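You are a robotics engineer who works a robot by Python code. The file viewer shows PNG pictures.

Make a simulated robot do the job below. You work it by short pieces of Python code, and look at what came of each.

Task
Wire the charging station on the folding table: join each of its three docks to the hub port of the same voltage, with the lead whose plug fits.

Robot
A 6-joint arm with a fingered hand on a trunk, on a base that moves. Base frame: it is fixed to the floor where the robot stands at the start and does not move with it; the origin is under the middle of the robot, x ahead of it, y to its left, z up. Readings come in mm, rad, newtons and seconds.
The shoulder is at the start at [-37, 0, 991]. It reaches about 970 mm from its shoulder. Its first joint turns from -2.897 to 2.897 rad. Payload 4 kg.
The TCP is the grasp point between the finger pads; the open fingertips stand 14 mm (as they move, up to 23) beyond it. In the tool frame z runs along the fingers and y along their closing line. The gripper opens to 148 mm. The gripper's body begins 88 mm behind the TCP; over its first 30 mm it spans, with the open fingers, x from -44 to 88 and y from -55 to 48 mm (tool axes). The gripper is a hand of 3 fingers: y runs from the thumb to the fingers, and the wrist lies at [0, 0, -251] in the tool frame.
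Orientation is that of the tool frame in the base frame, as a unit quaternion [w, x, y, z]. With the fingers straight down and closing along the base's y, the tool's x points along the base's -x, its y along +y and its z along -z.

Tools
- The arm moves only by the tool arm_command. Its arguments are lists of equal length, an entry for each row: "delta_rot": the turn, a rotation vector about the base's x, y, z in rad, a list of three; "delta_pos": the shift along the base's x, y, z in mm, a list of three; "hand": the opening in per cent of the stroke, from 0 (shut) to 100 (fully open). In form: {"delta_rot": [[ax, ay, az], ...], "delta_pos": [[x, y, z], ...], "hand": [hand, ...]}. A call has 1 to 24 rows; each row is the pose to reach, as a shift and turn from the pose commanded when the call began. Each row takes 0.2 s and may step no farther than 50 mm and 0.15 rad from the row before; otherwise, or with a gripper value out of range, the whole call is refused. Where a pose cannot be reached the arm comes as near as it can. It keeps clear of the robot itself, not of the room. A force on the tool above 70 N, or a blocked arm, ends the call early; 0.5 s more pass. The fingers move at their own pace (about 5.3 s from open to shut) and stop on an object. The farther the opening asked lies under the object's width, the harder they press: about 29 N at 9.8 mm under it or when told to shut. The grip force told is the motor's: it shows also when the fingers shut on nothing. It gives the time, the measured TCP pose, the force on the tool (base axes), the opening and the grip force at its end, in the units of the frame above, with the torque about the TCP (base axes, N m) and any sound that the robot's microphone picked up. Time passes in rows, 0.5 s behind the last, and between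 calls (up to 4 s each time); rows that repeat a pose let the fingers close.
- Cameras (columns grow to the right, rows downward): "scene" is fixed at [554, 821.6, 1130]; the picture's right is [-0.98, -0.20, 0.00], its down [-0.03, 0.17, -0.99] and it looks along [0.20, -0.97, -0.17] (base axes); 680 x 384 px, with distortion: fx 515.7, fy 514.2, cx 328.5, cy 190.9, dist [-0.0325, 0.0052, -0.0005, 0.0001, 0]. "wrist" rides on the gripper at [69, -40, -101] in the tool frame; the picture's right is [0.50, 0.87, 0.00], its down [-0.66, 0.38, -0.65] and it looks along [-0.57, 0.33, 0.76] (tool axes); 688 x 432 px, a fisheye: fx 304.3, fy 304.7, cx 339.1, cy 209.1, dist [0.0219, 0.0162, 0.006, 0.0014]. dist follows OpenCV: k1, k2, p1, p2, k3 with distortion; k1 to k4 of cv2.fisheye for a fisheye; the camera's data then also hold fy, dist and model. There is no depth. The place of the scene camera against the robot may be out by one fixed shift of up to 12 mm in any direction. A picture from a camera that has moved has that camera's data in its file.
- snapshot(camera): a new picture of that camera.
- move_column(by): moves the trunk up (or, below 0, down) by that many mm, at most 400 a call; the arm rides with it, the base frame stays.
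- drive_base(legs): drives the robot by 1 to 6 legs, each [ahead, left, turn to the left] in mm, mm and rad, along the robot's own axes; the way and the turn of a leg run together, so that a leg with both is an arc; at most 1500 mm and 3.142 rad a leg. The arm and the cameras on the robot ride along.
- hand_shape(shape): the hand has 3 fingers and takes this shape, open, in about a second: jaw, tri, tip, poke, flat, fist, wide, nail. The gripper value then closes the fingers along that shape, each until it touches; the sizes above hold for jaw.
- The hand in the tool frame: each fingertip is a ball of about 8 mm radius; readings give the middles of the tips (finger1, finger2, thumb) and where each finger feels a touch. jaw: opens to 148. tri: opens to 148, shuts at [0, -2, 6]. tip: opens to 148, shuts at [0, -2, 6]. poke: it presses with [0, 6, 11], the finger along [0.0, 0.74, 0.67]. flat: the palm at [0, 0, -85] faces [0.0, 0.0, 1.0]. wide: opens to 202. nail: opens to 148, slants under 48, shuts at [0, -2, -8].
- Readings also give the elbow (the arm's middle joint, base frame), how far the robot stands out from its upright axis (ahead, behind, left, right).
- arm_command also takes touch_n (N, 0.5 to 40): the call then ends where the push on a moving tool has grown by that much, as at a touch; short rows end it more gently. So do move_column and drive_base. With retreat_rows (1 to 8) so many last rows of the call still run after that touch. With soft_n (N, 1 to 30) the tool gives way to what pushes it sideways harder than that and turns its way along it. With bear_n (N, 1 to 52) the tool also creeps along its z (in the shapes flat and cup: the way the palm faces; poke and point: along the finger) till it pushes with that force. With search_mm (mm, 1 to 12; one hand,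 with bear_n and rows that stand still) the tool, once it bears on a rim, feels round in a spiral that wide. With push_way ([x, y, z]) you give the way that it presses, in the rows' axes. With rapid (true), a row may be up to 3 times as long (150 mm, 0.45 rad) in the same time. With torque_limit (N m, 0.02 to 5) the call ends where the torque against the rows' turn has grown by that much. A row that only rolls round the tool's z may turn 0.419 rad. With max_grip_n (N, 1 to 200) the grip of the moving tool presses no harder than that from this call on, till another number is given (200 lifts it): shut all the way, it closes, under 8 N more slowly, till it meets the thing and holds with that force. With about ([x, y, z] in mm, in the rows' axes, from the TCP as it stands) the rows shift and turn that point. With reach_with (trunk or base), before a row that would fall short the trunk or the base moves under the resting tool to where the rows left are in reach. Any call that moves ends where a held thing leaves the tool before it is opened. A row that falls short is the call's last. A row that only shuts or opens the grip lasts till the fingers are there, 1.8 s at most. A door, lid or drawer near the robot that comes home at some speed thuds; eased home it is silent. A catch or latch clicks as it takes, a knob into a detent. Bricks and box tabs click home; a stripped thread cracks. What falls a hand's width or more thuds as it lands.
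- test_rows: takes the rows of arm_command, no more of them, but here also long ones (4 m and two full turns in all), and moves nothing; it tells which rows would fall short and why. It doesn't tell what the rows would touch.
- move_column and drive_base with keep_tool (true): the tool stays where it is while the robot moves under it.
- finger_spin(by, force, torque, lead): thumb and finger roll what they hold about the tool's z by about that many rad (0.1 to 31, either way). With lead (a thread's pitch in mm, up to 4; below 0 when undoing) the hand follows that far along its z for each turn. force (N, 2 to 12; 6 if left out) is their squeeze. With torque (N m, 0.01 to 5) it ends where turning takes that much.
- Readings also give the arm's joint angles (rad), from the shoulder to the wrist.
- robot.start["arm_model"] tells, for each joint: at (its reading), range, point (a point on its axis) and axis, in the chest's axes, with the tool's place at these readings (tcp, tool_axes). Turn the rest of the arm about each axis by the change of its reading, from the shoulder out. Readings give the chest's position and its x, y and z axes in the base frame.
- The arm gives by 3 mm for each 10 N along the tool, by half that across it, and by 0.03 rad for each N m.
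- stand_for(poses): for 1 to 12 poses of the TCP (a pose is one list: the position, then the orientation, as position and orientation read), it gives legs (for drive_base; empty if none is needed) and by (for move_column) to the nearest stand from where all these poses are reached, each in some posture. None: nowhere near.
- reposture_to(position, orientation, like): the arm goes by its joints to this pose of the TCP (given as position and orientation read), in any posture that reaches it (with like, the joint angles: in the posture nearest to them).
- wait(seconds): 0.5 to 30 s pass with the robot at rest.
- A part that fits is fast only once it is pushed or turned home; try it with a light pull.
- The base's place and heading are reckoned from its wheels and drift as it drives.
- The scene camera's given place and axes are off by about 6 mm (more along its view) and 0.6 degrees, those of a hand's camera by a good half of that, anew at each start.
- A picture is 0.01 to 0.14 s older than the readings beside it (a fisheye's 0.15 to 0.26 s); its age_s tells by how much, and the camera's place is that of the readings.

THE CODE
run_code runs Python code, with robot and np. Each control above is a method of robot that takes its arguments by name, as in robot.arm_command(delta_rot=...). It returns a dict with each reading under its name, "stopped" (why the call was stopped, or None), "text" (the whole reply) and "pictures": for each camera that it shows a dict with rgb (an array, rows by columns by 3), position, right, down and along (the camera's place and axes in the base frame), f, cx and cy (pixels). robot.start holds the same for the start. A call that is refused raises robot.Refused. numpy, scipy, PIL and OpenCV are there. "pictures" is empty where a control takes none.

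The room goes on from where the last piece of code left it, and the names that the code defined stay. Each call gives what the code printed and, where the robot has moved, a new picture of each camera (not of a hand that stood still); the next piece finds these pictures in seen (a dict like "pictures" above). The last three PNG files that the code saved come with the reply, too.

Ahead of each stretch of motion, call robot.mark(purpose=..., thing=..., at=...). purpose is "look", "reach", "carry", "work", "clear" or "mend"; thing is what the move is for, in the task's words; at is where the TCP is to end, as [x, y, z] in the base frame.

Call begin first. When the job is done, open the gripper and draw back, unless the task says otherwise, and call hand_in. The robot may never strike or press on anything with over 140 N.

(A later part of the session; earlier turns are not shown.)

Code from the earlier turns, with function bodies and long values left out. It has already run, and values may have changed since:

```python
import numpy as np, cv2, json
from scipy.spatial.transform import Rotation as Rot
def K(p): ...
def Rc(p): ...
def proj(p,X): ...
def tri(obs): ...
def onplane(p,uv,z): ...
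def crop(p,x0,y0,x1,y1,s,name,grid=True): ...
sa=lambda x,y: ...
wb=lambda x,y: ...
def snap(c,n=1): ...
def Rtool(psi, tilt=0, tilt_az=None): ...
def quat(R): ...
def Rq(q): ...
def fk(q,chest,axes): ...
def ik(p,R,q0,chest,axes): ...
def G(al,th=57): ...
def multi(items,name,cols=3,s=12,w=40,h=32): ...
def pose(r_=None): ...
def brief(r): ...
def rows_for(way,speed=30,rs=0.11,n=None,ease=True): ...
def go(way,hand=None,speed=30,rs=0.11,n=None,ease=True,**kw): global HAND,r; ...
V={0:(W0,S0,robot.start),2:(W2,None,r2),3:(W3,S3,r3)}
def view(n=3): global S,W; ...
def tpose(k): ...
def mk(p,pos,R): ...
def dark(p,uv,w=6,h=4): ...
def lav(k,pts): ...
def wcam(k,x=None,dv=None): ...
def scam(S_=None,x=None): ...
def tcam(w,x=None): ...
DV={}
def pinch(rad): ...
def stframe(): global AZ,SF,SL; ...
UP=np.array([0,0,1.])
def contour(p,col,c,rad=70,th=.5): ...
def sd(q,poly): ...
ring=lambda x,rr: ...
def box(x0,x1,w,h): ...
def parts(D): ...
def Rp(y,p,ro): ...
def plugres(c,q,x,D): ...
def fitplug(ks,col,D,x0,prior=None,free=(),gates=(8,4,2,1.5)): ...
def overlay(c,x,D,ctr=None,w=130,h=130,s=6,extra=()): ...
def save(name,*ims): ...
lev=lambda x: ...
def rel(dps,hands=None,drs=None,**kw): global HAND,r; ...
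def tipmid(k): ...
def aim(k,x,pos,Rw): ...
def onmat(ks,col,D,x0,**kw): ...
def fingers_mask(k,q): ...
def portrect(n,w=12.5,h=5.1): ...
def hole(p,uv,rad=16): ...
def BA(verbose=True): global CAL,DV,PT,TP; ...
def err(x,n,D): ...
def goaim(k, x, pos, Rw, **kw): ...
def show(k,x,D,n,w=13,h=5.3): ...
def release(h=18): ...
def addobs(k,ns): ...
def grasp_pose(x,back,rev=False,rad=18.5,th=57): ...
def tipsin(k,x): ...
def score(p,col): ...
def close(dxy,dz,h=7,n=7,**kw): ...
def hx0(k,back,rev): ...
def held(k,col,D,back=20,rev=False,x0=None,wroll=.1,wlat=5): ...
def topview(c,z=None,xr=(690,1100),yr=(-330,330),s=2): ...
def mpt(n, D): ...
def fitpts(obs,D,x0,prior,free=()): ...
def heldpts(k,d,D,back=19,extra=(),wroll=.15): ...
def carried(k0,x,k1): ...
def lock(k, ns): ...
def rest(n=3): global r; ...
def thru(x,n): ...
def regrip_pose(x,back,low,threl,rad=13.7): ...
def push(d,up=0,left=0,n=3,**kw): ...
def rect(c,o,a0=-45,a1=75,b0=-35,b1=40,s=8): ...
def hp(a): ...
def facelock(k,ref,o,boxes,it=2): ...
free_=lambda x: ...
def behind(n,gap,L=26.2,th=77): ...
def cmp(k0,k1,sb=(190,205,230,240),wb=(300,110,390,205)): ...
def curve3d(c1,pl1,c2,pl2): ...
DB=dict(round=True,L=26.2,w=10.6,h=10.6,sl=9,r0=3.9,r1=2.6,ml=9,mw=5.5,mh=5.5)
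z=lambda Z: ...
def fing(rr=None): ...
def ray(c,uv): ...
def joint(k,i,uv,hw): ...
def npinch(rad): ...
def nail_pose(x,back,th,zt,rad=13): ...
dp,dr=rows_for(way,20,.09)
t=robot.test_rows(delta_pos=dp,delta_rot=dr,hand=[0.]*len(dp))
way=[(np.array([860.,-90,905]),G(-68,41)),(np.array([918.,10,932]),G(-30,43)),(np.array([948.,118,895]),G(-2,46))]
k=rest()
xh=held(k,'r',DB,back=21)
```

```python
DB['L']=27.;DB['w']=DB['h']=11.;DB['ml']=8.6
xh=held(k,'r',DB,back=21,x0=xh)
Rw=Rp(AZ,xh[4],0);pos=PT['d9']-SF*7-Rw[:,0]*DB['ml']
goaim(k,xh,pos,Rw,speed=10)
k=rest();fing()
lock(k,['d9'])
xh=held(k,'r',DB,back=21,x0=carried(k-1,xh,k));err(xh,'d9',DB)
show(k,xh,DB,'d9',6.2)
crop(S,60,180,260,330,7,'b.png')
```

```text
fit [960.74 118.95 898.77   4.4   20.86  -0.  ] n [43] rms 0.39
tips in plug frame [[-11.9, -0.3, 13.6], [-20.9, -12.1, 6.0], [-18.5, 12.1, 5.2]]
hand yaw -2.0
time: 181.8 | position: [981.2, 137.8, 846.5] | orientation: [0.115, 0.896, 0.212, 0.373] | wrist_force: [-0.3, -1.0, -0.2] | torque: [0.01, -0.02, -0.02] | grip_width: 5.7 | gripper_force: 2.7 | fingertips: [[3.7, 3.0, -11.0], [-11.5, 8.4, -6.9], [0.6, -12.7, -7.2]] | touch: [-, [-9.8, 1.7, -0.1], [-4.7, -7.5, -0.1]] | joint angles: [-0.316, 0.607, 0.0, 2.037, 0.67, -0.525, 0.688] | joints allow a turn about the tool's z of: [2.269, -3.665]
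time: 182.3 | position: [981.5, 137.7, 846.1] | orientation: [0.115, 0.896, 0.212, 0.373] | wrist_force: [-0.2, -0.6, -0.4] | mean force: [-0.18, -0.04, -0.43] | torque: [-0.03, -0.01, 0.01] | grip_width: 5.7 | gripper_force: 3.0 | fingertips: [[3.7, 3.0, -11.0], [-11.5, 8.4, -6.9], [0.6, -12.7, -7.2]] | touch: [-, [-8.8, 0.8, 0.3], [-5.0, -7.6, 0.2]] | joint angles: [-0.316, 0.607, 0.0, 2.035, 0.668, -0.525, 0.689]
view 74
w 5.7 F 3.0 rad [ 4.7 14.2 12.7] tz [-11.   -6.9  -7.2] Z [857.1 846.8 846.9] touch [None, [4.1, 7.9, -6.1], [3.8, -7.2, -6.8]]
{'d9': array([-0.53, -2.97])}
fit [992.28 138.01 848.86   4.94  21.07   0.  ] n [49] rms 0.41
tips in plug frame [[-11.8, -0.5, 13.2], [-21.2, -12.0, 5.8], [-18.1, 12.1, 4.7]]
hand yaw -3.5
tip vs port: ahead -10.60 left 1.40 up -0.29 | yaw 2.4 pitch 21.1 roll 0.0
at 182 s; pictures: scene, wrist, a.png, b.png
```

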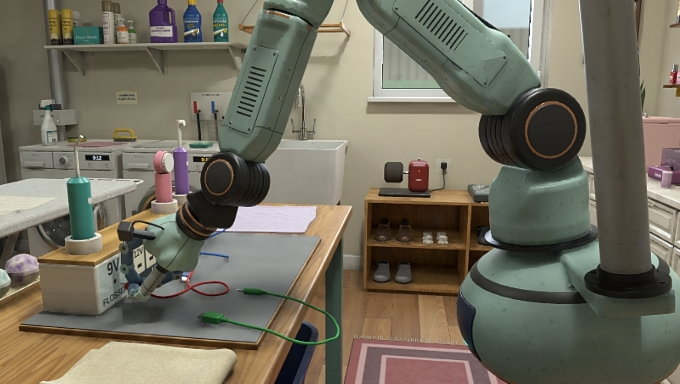

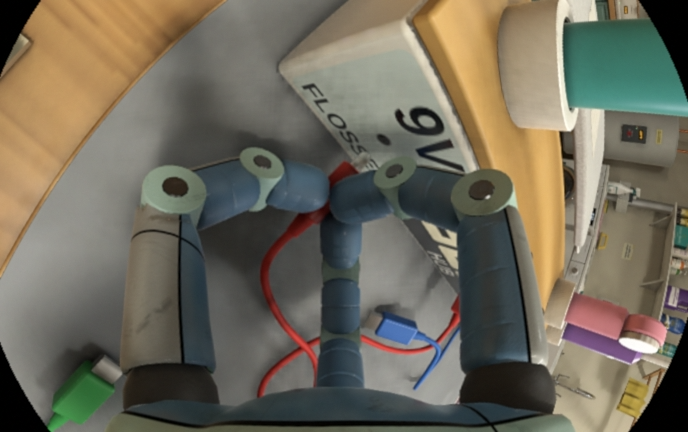

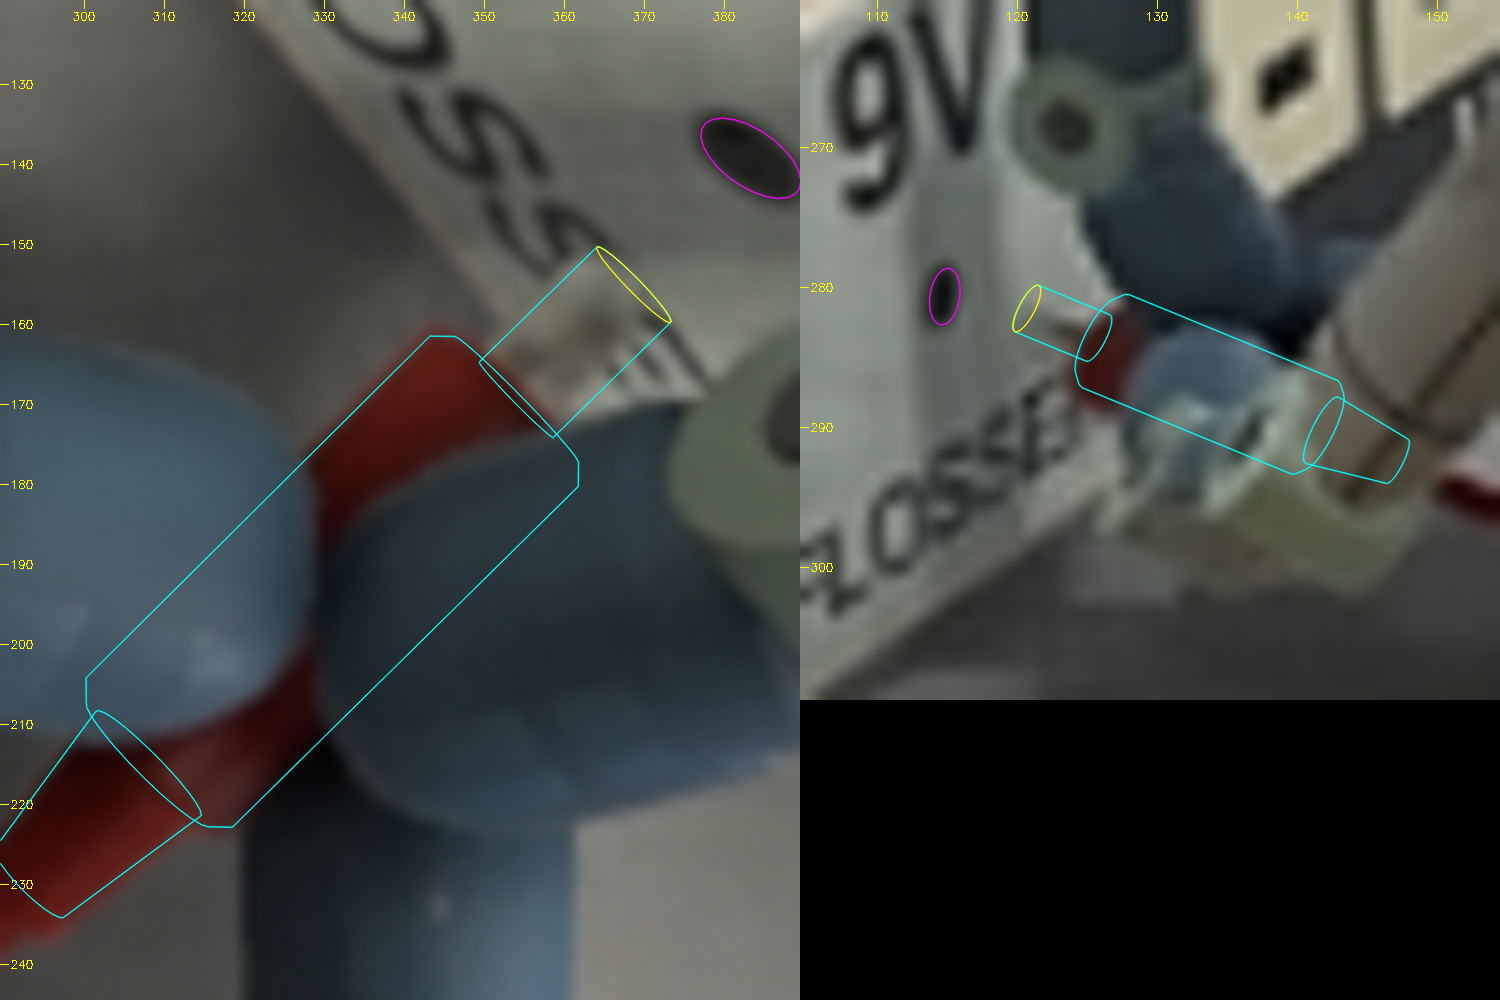

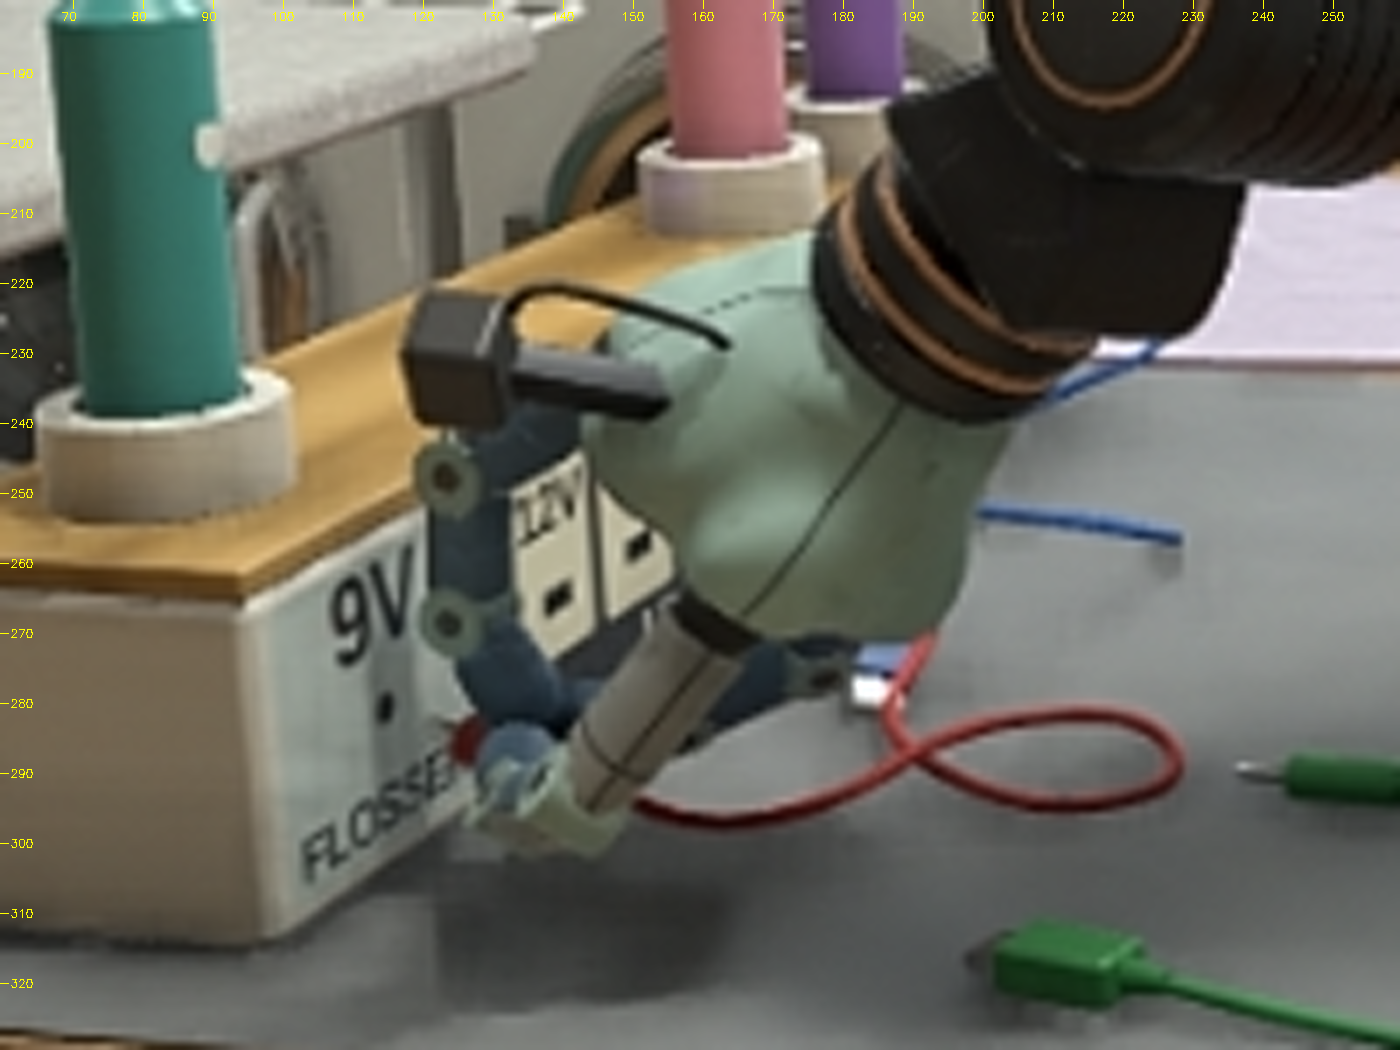

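```python
DV.pop(74,None)
addobs(73,['d9']);addobs(74,['d9']);BA(False);print(PT['d9'],DV[73],DV[74])
xh=held(74,'r',DB,back=21,x0=xh);err(xh,'d9',DB)
x2,_=fitplug([74,('s',74)],'r',DB,xh,lambda x:[x[5]*10,(x[3]-4)*.1]);tipsin(74,x2);err(x2,'d9',DB)
S8=snap('scene',12);W8=snap('wrist',8);V[74]=(W8,S8,V[74][2])
a=crop(S8,108,270,160,305,24,'/tmp/t.jpg');d=(S8['rgb'].astype(float)-V[60][1]['rgb'].astype(float))
save('b.png',a)
show(74,x2,DB,'d9',6.2)
```

```text
73 d9 [ 0.7  -2.82]
74 d9 [-0.54 -2.97]
cal [-1.73  2.39  1.68] [-0.39  0.01  0.09] [-6.57 -2.03  1.07] [-0.49  0.91  0.26] rms 0.74 AZ 2.42
[1011.65  138.19  852.  ] [-0.64 -0.47 -0.28 -0.    0.   -0.  ] [-0.17 -0.46  0.19  0.   -0.   -0.  ]
fit [992.9  138.58 848.8    4.91  21.1    0.  ] n [49] rms 0.41
tips in plug frame [[-11.8, -0.5, 13.3], [-21.2, -12.0, 5.9], [-18.1, 12.1, 4.7]]
hand yaw -3.5
tip vs port: ahead -10.71 left 1.53 up -0.10 | yaw 2.5 pitch 21.1 roll 0.0
fit [993.35 137.88 847.69   4.19  19.82   0.  ] n [48, 9] rms 0.44
tips in plug frame [[-12.1, 0.0, 14.2], [-21.2, -11.6, 6.6], [-18.4, 12.5, 5.6]]
tip vs port: ahead -10.21 left 0.72 up -1.40 | yaw 1.8 pitch 19.8 roll 0.0
at 182 s; pictures: b.png, a.png
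```

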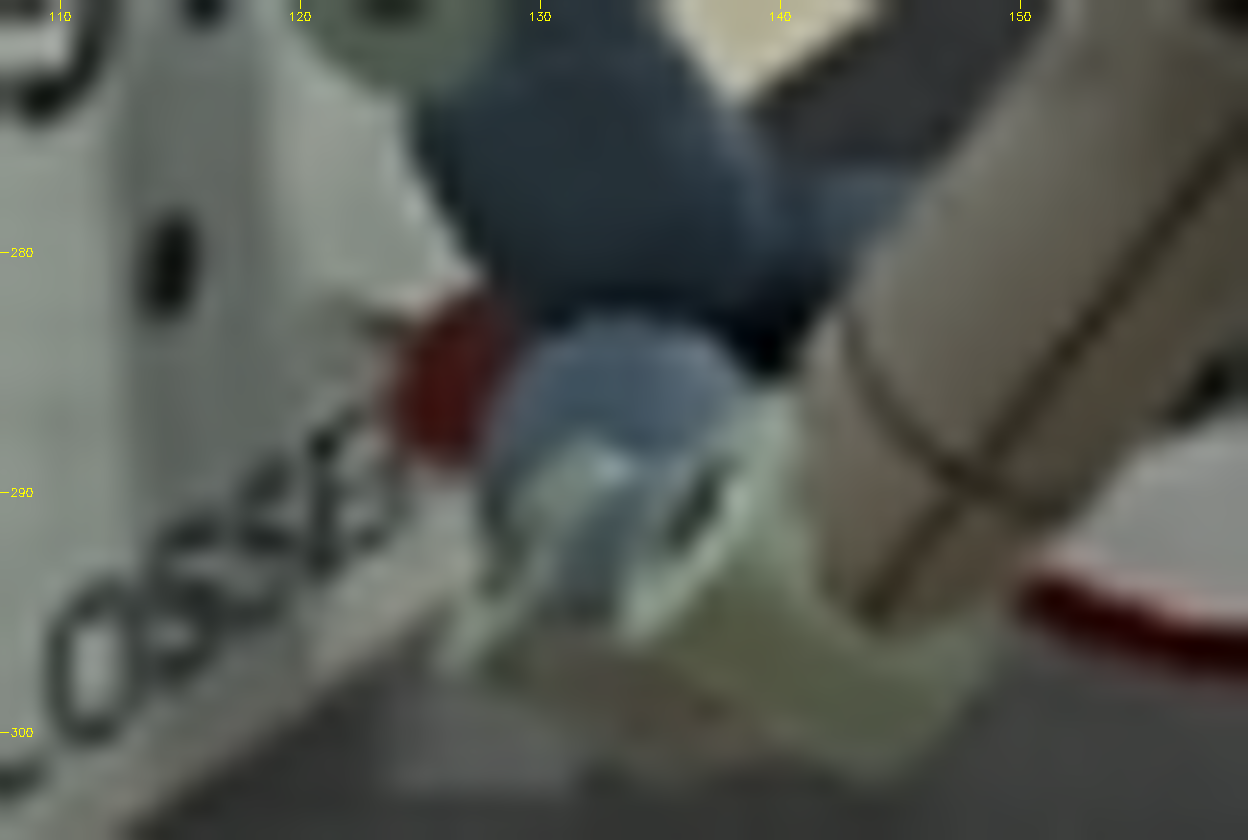

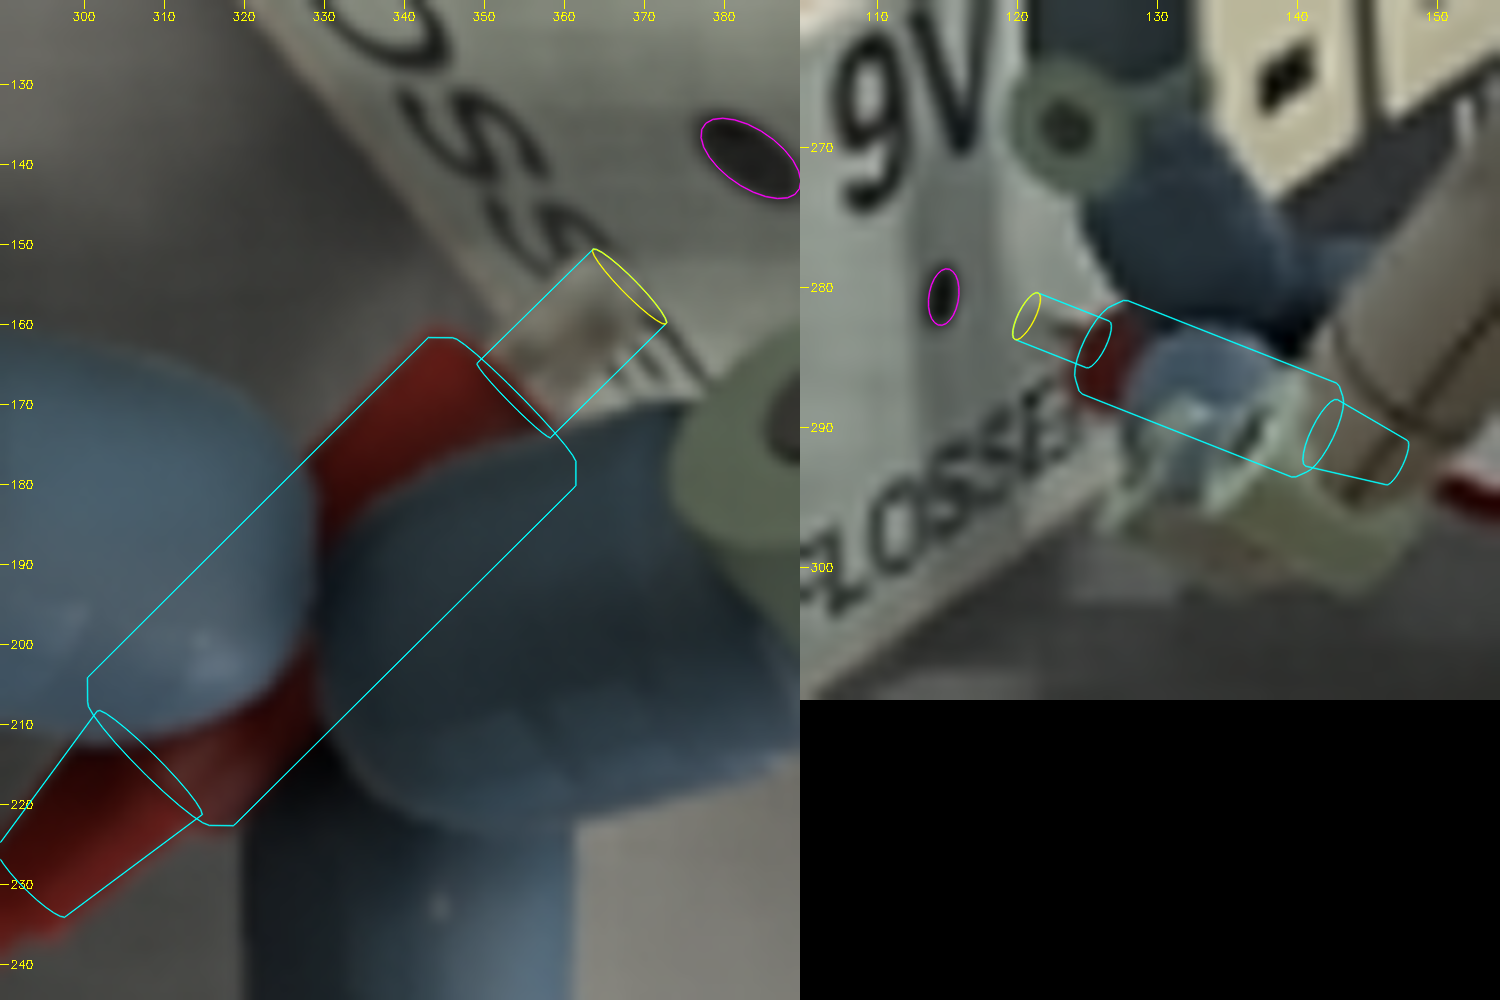

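```python
P,res=tri([(wcam(74),proj(wcam(74),x2[:3])),(scam(S8),np.array([125.5,285.0]))]);print(P,res)
x3=x2.copy();x3[:3]=P;x3[4]=19.;x3[3]=3.3;tipsin(74,x3);err(x3,'d9',DB)
Rw=Rp(AZ,x3[4]+5,0);pos=PT['d9']-SF*3.2-Rw[:,0]*DB['ml']-UP*.3
goaim(74,x3,pos,Rw,speed=3,rs=.03)
k=rest(8);fing()
c=wcam(k);print(proj(c,PT['d9']))
xh=carried(74,x3,k);err(xh,'d9',DB)
save('a.png',overlay(wcam(k),xh,DB,ctr=(360,160),w=70,h=70,s=13,extra=[PT['d9']+ring(0,3.1)@Rp(AZ,0,0).T]),overlay(scam(S),xh,DB,ctr=(125,280),w=40,h=40,s=20,extra=[PT['d9']+ring(0,3.1)@Rp(AZ,0,0).T]))
save('b.png',crop(W,325,125,395,195,13,'/tmp/t.jpg'),crop(S,105,260,145,300,20,'/tmp/t.jpg'))
```

```text
[994.48 136.67 845.69] [-0.2  -0.43  0.11 -0.04]
tips in plug frame [[-12.7, 1.1, 16.3], [-21.5, -10.7, 8.4], [-19.0, 13.5, 7.6]]
tip vs port: ahead -9.09 left -0.66 up -3.52 | yaw 0.9 pitch 19.0 roll 0.0
time: 183.5 | position: [988.2, 138.3, 847.5] | orientation: [0.125, 0.881, 0.197, 0.412] | wrist_force: [-0.1, -0.2, -0.9] | torque: [0.0, 0.02, 0.01] | grip_width: 5.7 | gripper_force: 2.8 | fingertips: [[3.7, 3.0, -11.0], [-11.5, 8.4, -6.9], [0.6, -12.7, -7.2]] | touch: [-, [-8.0, 1.6, 0.0], [-5.4, -7.4, 0.0]] | joint angles: [-0.326, 0.637, 0.0, 2.051, 0.604, -0.649, 0.784] | joints allow a turn about the tool's z of: [2.094, -3.665]
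time: 184.0 | position: [988.4, 138.2, 847.3] | orientation: [0.125, 0.881, 0.197, 0.412] | wrist_force: [-0.1, 1.0, -0.2] | mean force: [0.28, 0.01, 0.23] | torque: [-0.03, -0.02, 0.03] | grip_width: 5.7 | gripper_force: 2.8 | fingertips: [[3.7, 3.0, -11.0], [-11.5, 8.4, -6.9], [0.6, -12.7, -7.2]] | touch: [-, [-9.0, 0.7, 0.3], [-4.9, -8.2, 0.6]] | joint angles: [-0.326, 0.637, 0.0, 2.049, 0.604, -0.649, 0.784]
view 75
w 5.7 F 2.8 rad [ 4.7 14.2 12.7] tz [-11.   -6.9  -7.2] Z [857.9 847.1 847.4] touch [None, [4.6, 7.9, -5.8], [4.4, -6.6, -6.9]]
[369.02 150.32]
tip vs port: ahead -2.13 left -0.78 up -0.07 | yaw -0.2 pitch 24.1 roll 0.1
at 184 s; pictures: scene, wrist, a.png, b.png
```

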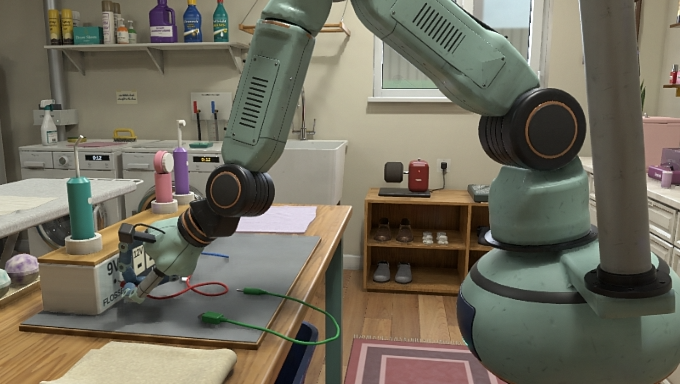

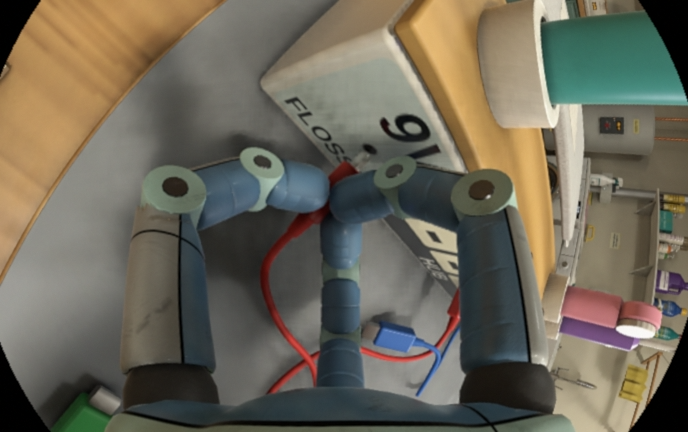

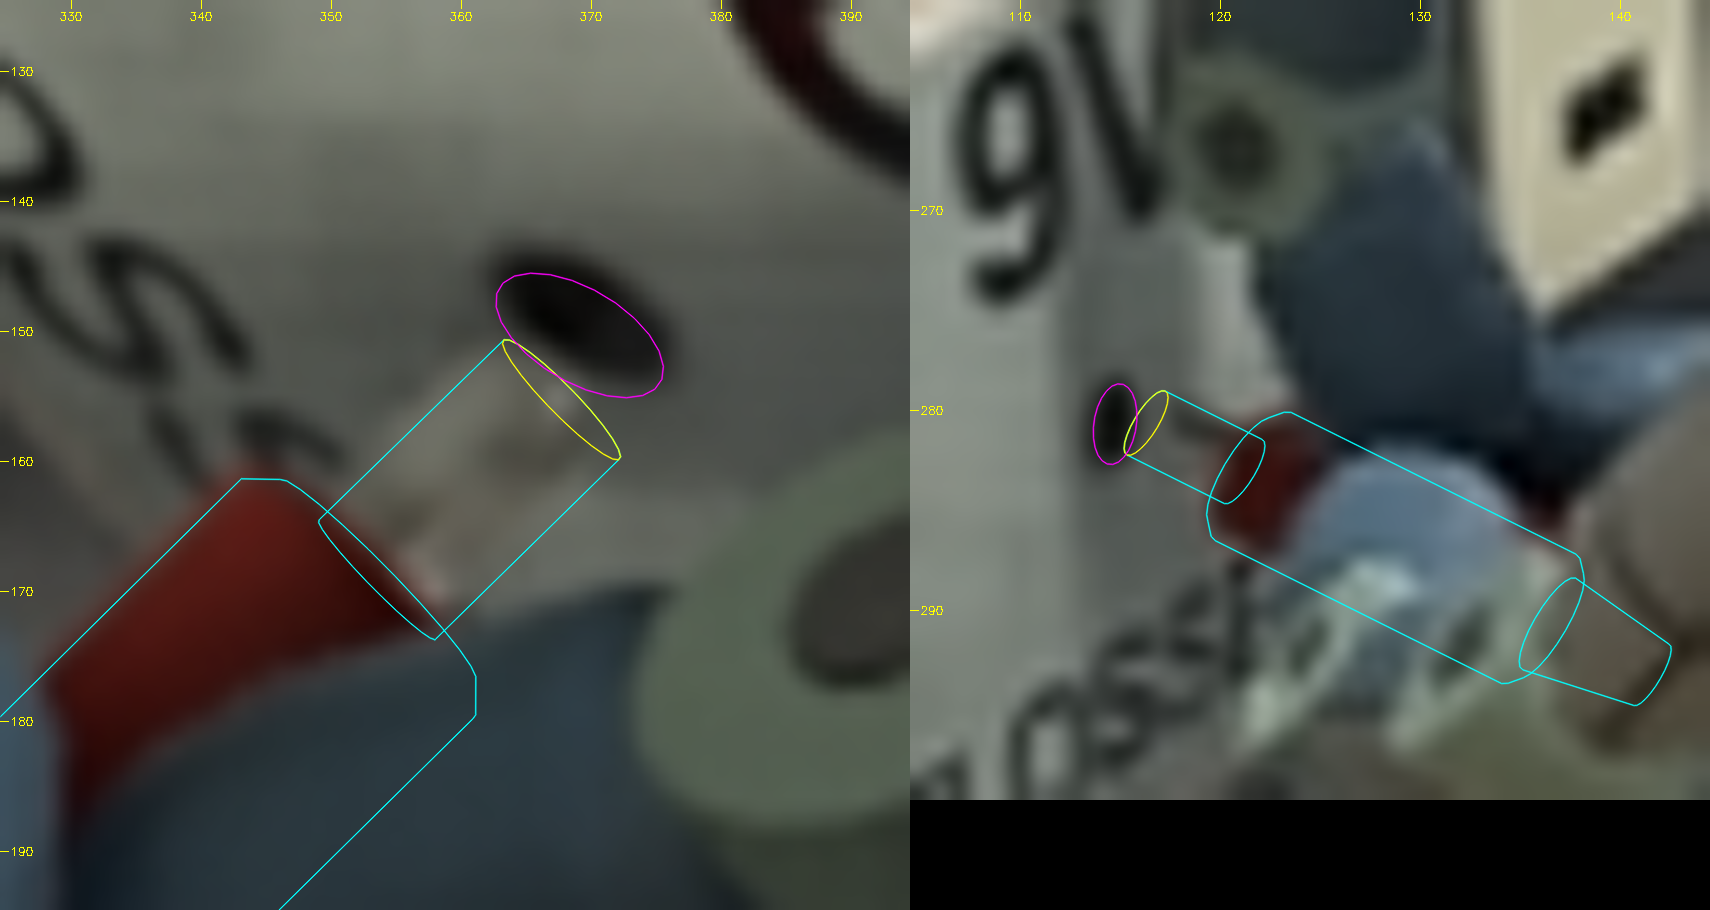

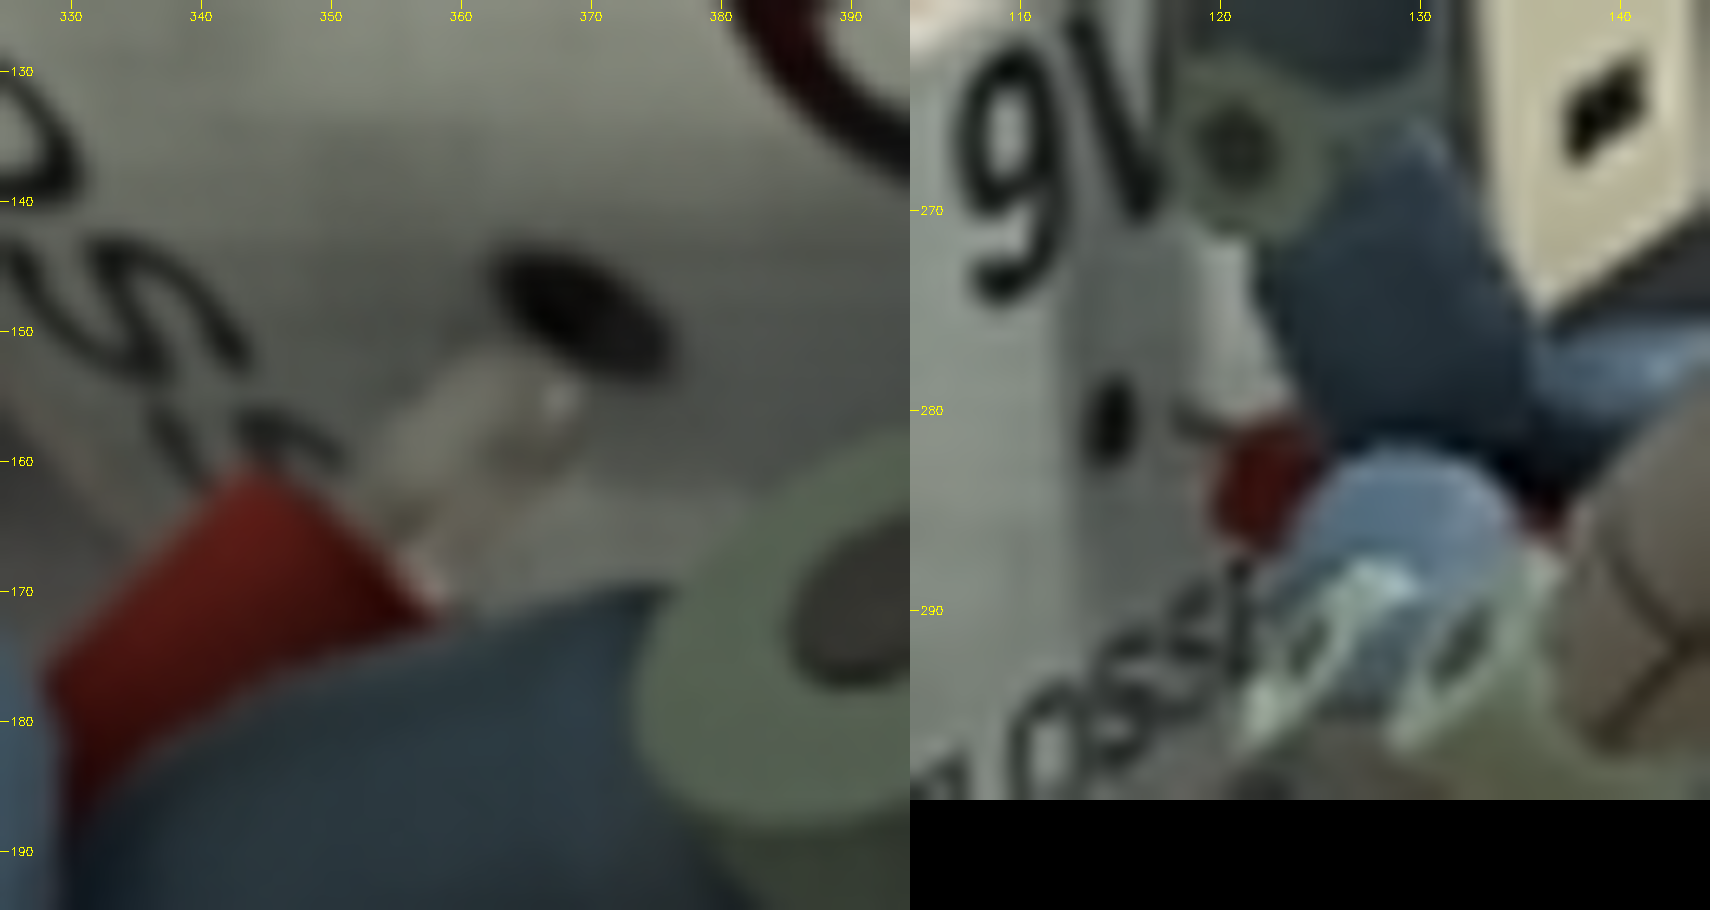

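```python
lock(k,{'d9':(369.4,149.0)});c=wcam(k);sc=scam(S)
P,res=tri([(c,np.array([366.4,154.4])),(sc,np.array([116.4,280.5]))]);t=P-PT['d9'];print(t@SF,t@SL,t[2],res)
P,res=tri([(c,np.array([352.7,167.5])),(sc,np.array([121.3,283.3]))]);t=P+Rp(AZ,24,0)[:,0]*8.6-PT['d9'];print(t@SF,t@SL,t[2],res)
for v in (SF,SL,UP): print(proj(c,PT['d9']+v)-proj(c,PT['d9']),proj(sc,PT['d9']+v)-proj(sc,PT['d9']))
print(proj(sc,PT['d9']))
```

```text
{'d9': array([ 0.38, -1.32])}
-3.551319449788155 0.8006555584443372 0.8313179731582068 [-0.19 -0.48  0.13 -0.03]
-2.6759944943349985 -0.05993013421456041 -0.1363677452650336 [-0.4   0.19 -0.07 -0.05]
[ 1.01 -1.71] [-0.6  -0.03]
[-1.19 -1.56] [-0.35  0.22]
[ 1.72 -0.05] [-0.05 -0.61]
[114.74 280.68]
at 184 s; pictures: none, as the robot has not moved
```

```python
robot.mark(purpose='work',thing='red lead, barrel plug into the 9V dock',at=(pose()[0]+SF*10+UP*9).tolist())
L=lambda f,l,u:SF*f+SL*l+UP*u
rel([L(1,-.3,-.3),L(2,-.4,-.5),L(3,-.4,-.5),L(4,-.4,-.3),L(4.8,-.4,0),L(5.6,-.4,.2)],touch_n=1.5)
k=rest(8);fing()
def look9(k,wb=(325,125,395,195),sb=(105,260,145,300)):
    save('b.png',crop(V[k][0],*wb,13,'/tmp/t.jpg'),crop(V[k][1],*sb,20,'/tmp/t.jpg'))
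look9(k)
```

```text
time: 185.7 | position: [993.2, 138.2, 847.7] | orientation: [0.125, 0.881, 0.197, 0.412] | wrist_force: [0.0, -0.3, 0.6] | torque: [0.0, -0.02, -0.02] | grip_width: 5.7 | gripper_force: 3.0 | fingertips: [[3.7, 3.0, -11.0], [-11.4, 6.5, -7.5], [0.6, -12.7, -7.2]] | touch: [-, [-8.1, 1.2, -0.7], [-5.3, -7.8, 0.7]] | joint angles: [-0.321, 0.644, 0.0, 2.035, 0.604, -0.642, 0.778] | joints allow a turn about the tool's z of: [2.094, -3.665] | stopped in row 6: the force on the tool changed by as much as was asked; the commanded pose now lies on the row's line, as far along as the tool got
time: 186.2 | position: [993.0, 138.2, 847.6] | orientation: [0.125, 0.881, 0.197, 0.412] | wrist_force: [1.0, -0.3, -0.9] | mean force: [0.0, -0.6, 0.62] | torque: [0.0, -0.02, 0.0] | grip_width: 5.7 | gripper_force: 3.3 | fingertips: [[3.7, 3.0, -11.0], [-11.4, 6.5, -7.5], [0.6, -12.7, -7.2]] | touch: [-, [-9.0, 1.0, -0.5], [-5.1, -8.4, 0.0]] | joint angles: [-0.321, 0.644, 0.0, 2.035, 0.606, -0.642, 0.778]
view 76
w 5.7 F 3.3 rad [ 4.7 13.1 12.7] tz [-11.   -7.5  -7.2] Z [858.2 847.1 847.7] touch [None, [5.1, 6.0, -4.9], [3.8, -6.5, -6.7]]
at 186 s; pictures: scene, wrist, b.png
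```

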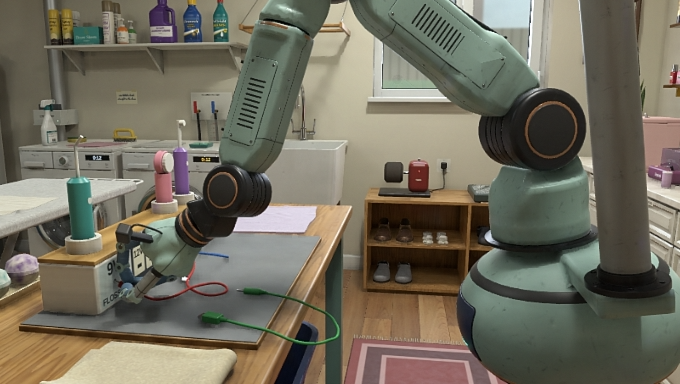

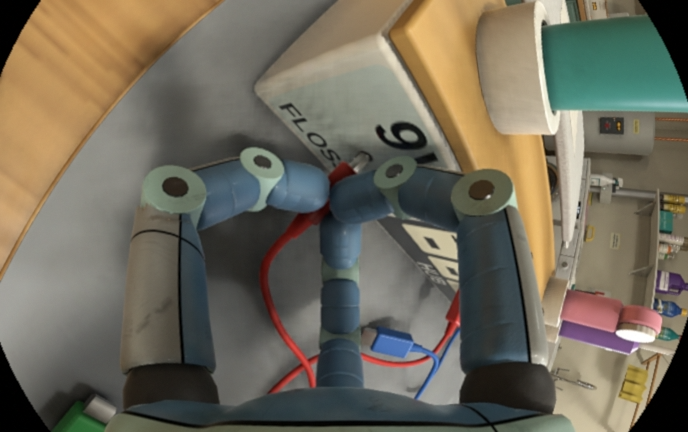

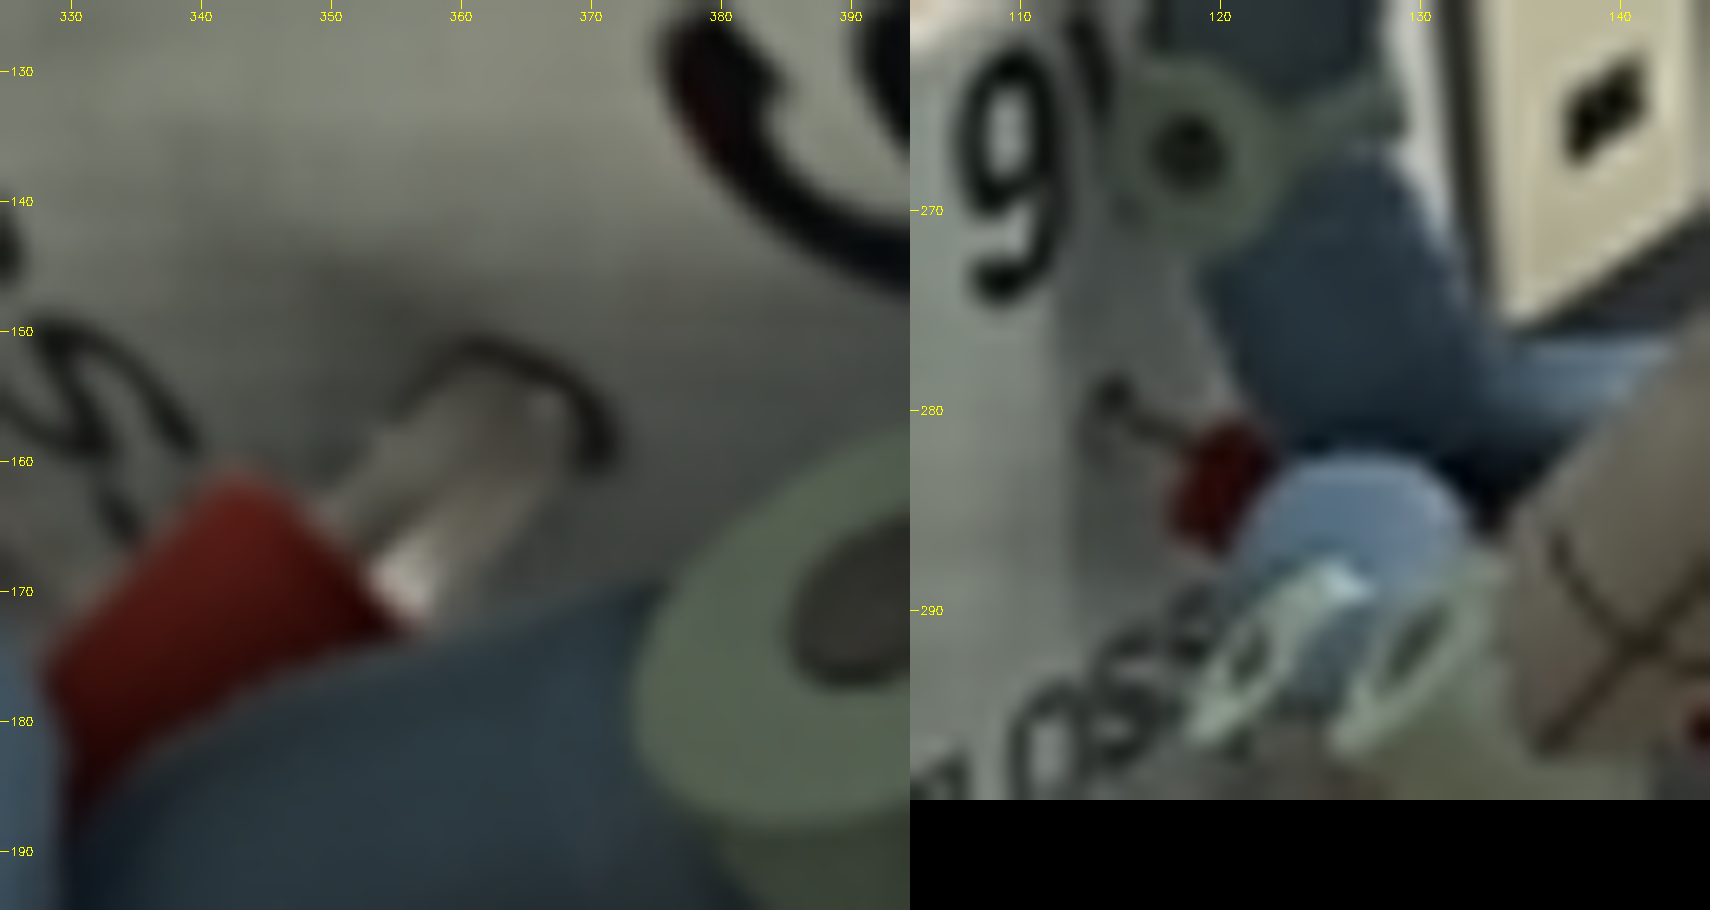

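```python
rel([L(.2,-.2,.6),L(1,-.2,1.0),L(1.8,-.2,1.5),L(2.3,-.2,2.)],touch_n=2.5)
k=rest(8);fing();look9(k)
```

```text
time: 188.0 | position: [994.2, 138.1, 849.7] | orientation: [0.125, 0.881, 0.197, 0.412] | wrist_force: [-0.5, -0.9, -0.3] | torque: [0.04, 0.0, 0.01] | grip_width: 5.9 | gripper_force: 2.8 | fingertips: [[5.2, 3.3, -9.8], [-11.4, 6.5, -7.5], [0.6, -12.7, -7.2]] | touch: [-, [-8.9, 1.7, 0.2], [-5.1, -8.3, -0.3]] | joint angles: [-0.321, 0.641, 0.0, 2.03, 0.611, -0.635, 0.771] | joints allow a turn about the tool's z of: [2.269, -3.665] | stopped in row 4: the force on the tool changed by as much as was asked; the commanded pose now lies on the row's line, as far along as the tool got
time: 188.5 | position: [994.2, 138.0, 849.7] | orientation: [0.125, 0.881, 0.197, 0.412] | wrist_force: [-0.6, -0.1, 0.1] | mean force: [-0.59, -0.35, -0.36] | torque: [-0.03, 0.0, -0.01] | grip_width: 5.8 | gripper_force: 2.9 | fingertips: [[5.2, 3.3, -9.8], [-11.4, 6.5, -7.5], [0.6, -12.7, -7.2]] | touch: [-, [-8.8, 1.3, -0.2], [-5.2, -7.9, 0.2]] | joint angles: [-0.321, 0.641, 0.0, 2.03, 0.611, -0.635, 0.771]
view 77
w 5.8 F 2.9 rad [ 6.2 13.1 12.7] tz [-9.8 -7.5 -7.2] Z [860.6 849.2 849.8] touch [None, [5.5, 5.8, -4.8], [4.1, -7.0, -6.7]]
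at 189 s; pictures: scene, wrist, b.png
```

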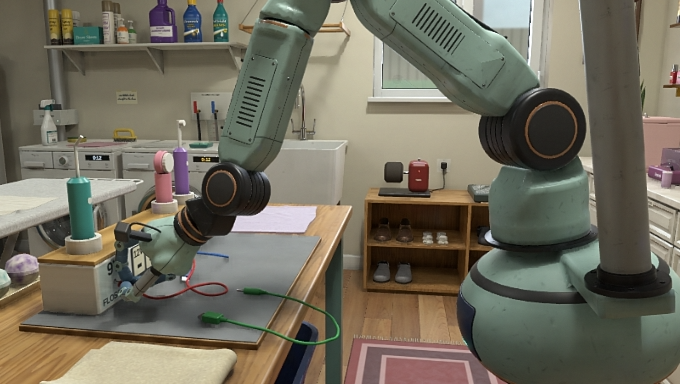

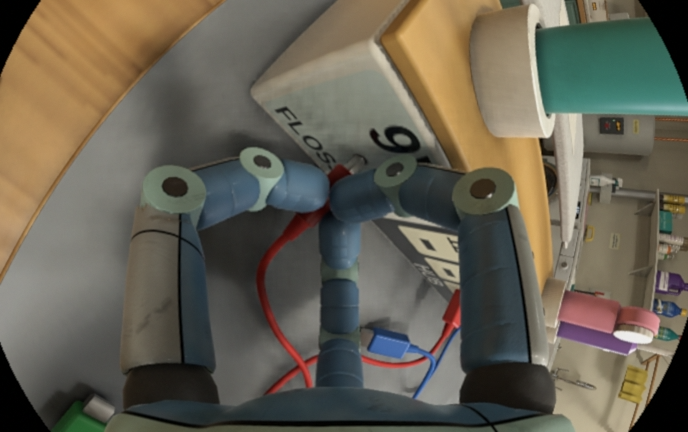

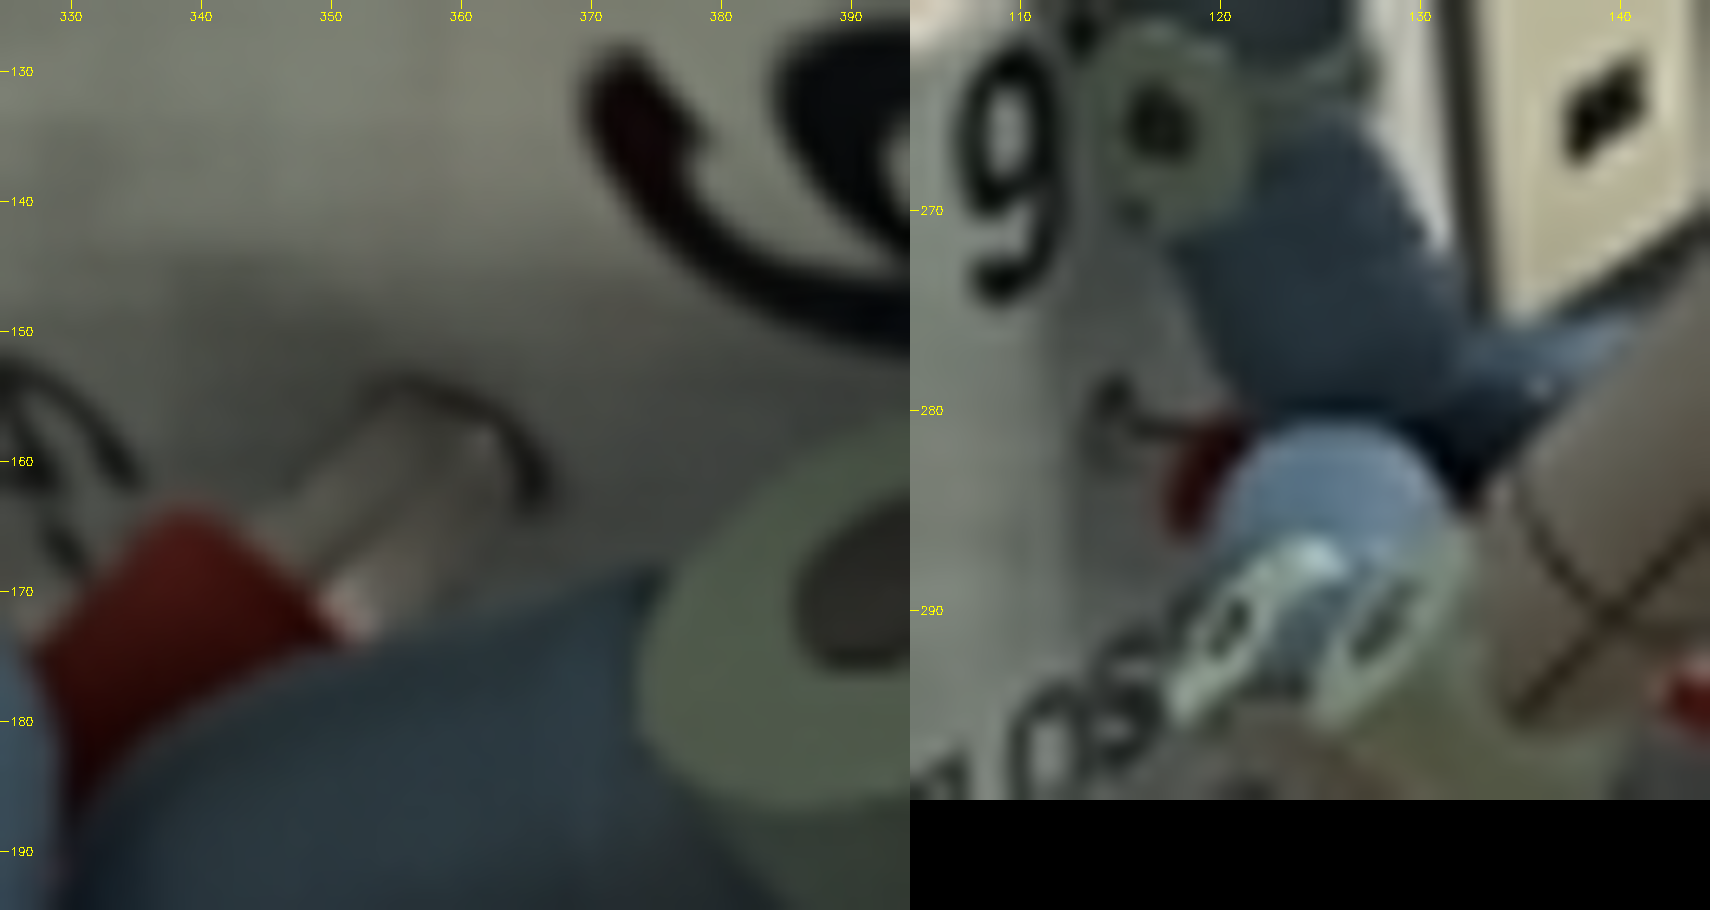

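```python
def pivot(shift,dth,pt,n=6,dyaw=0,**kw):
    p,R=pose();a=R@np.array(pt,float);dps=[];drs=[]
    for i in range(1,n+1):
        dr=(-SL*np.radians(dth)+UP*np.radians(dyaw))*i/n;dps.append(shift*i/n+a-Rot.from_rotvec(dr).apply(a));drs.append(dr)
    return rel(dps,None,drs,**kw)
NP=[-7,-3.3,0]
pivot(L(.3,-.2,5),6,NP,touch_n=3.5)
k=rest(8);fing();look9(k);crop(S,95,235,185,310,12,'c.png')
```

```text
time: 190.2 | position: [993.4, 138.5, 855.0] | orientation: [0.132, 0.858, 0.191, 0.458] | wrist_force: [-1.2, -0.2, 0.1] | torque: [-0.02, 0.01, 0.0] | grip_width: 5.9 | gripper_force: 3.0 | fingertips: [[5.2, 3.3, -9.8], [-11.4, 6.5, -7.5], [0.6, -12.7, -7.2]] | touch: [-, [-9.1, 0.6, 0.0], [-5.2, -7.7, -0.1]] | joint angles: [-0.33, 0.661, 0.0, 2.073, 0.532, -0.787, 0.864] | joints allow a turn about the tool's z of: [2.094, -3.84]
time: 190.8 | position: [993.4, 138.5, 854.7] | orientation: [0.132, 0.859, 0.19, 0.457] | wrist_force: [-0.7, 0.1, 0.4] | mean force: [-1.01, -0.48, -0.41] | torque: [0.0, 0.02, -0.04] | grip_width: 5.9 | gripper_force: 2.4 | fingertips: [[5.2, 3.3, -9.8], [-11.4, 6.5, -7.5], [0.6, -12.7, -7.2]] | touch: [-, [-8.8, 1.5, -0.2], [-5.5, -7.7, -0.1]] | joint angles: [-0.33, 0.663, 0.0, 2.072, 0.534, -0.787, 0.862]
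view 78
w 5.9 F 2.4 rad [ 6.2 13.1 12.7] tz [-9.8 -7.5 -7.2] Z [865.2 853.  854. ] touch [None, [6.0, 5.6, -4.1], [4.3, -7.3, -6.4]]
at 191 s; pictures: scene, wrist, b.png, c.png
```

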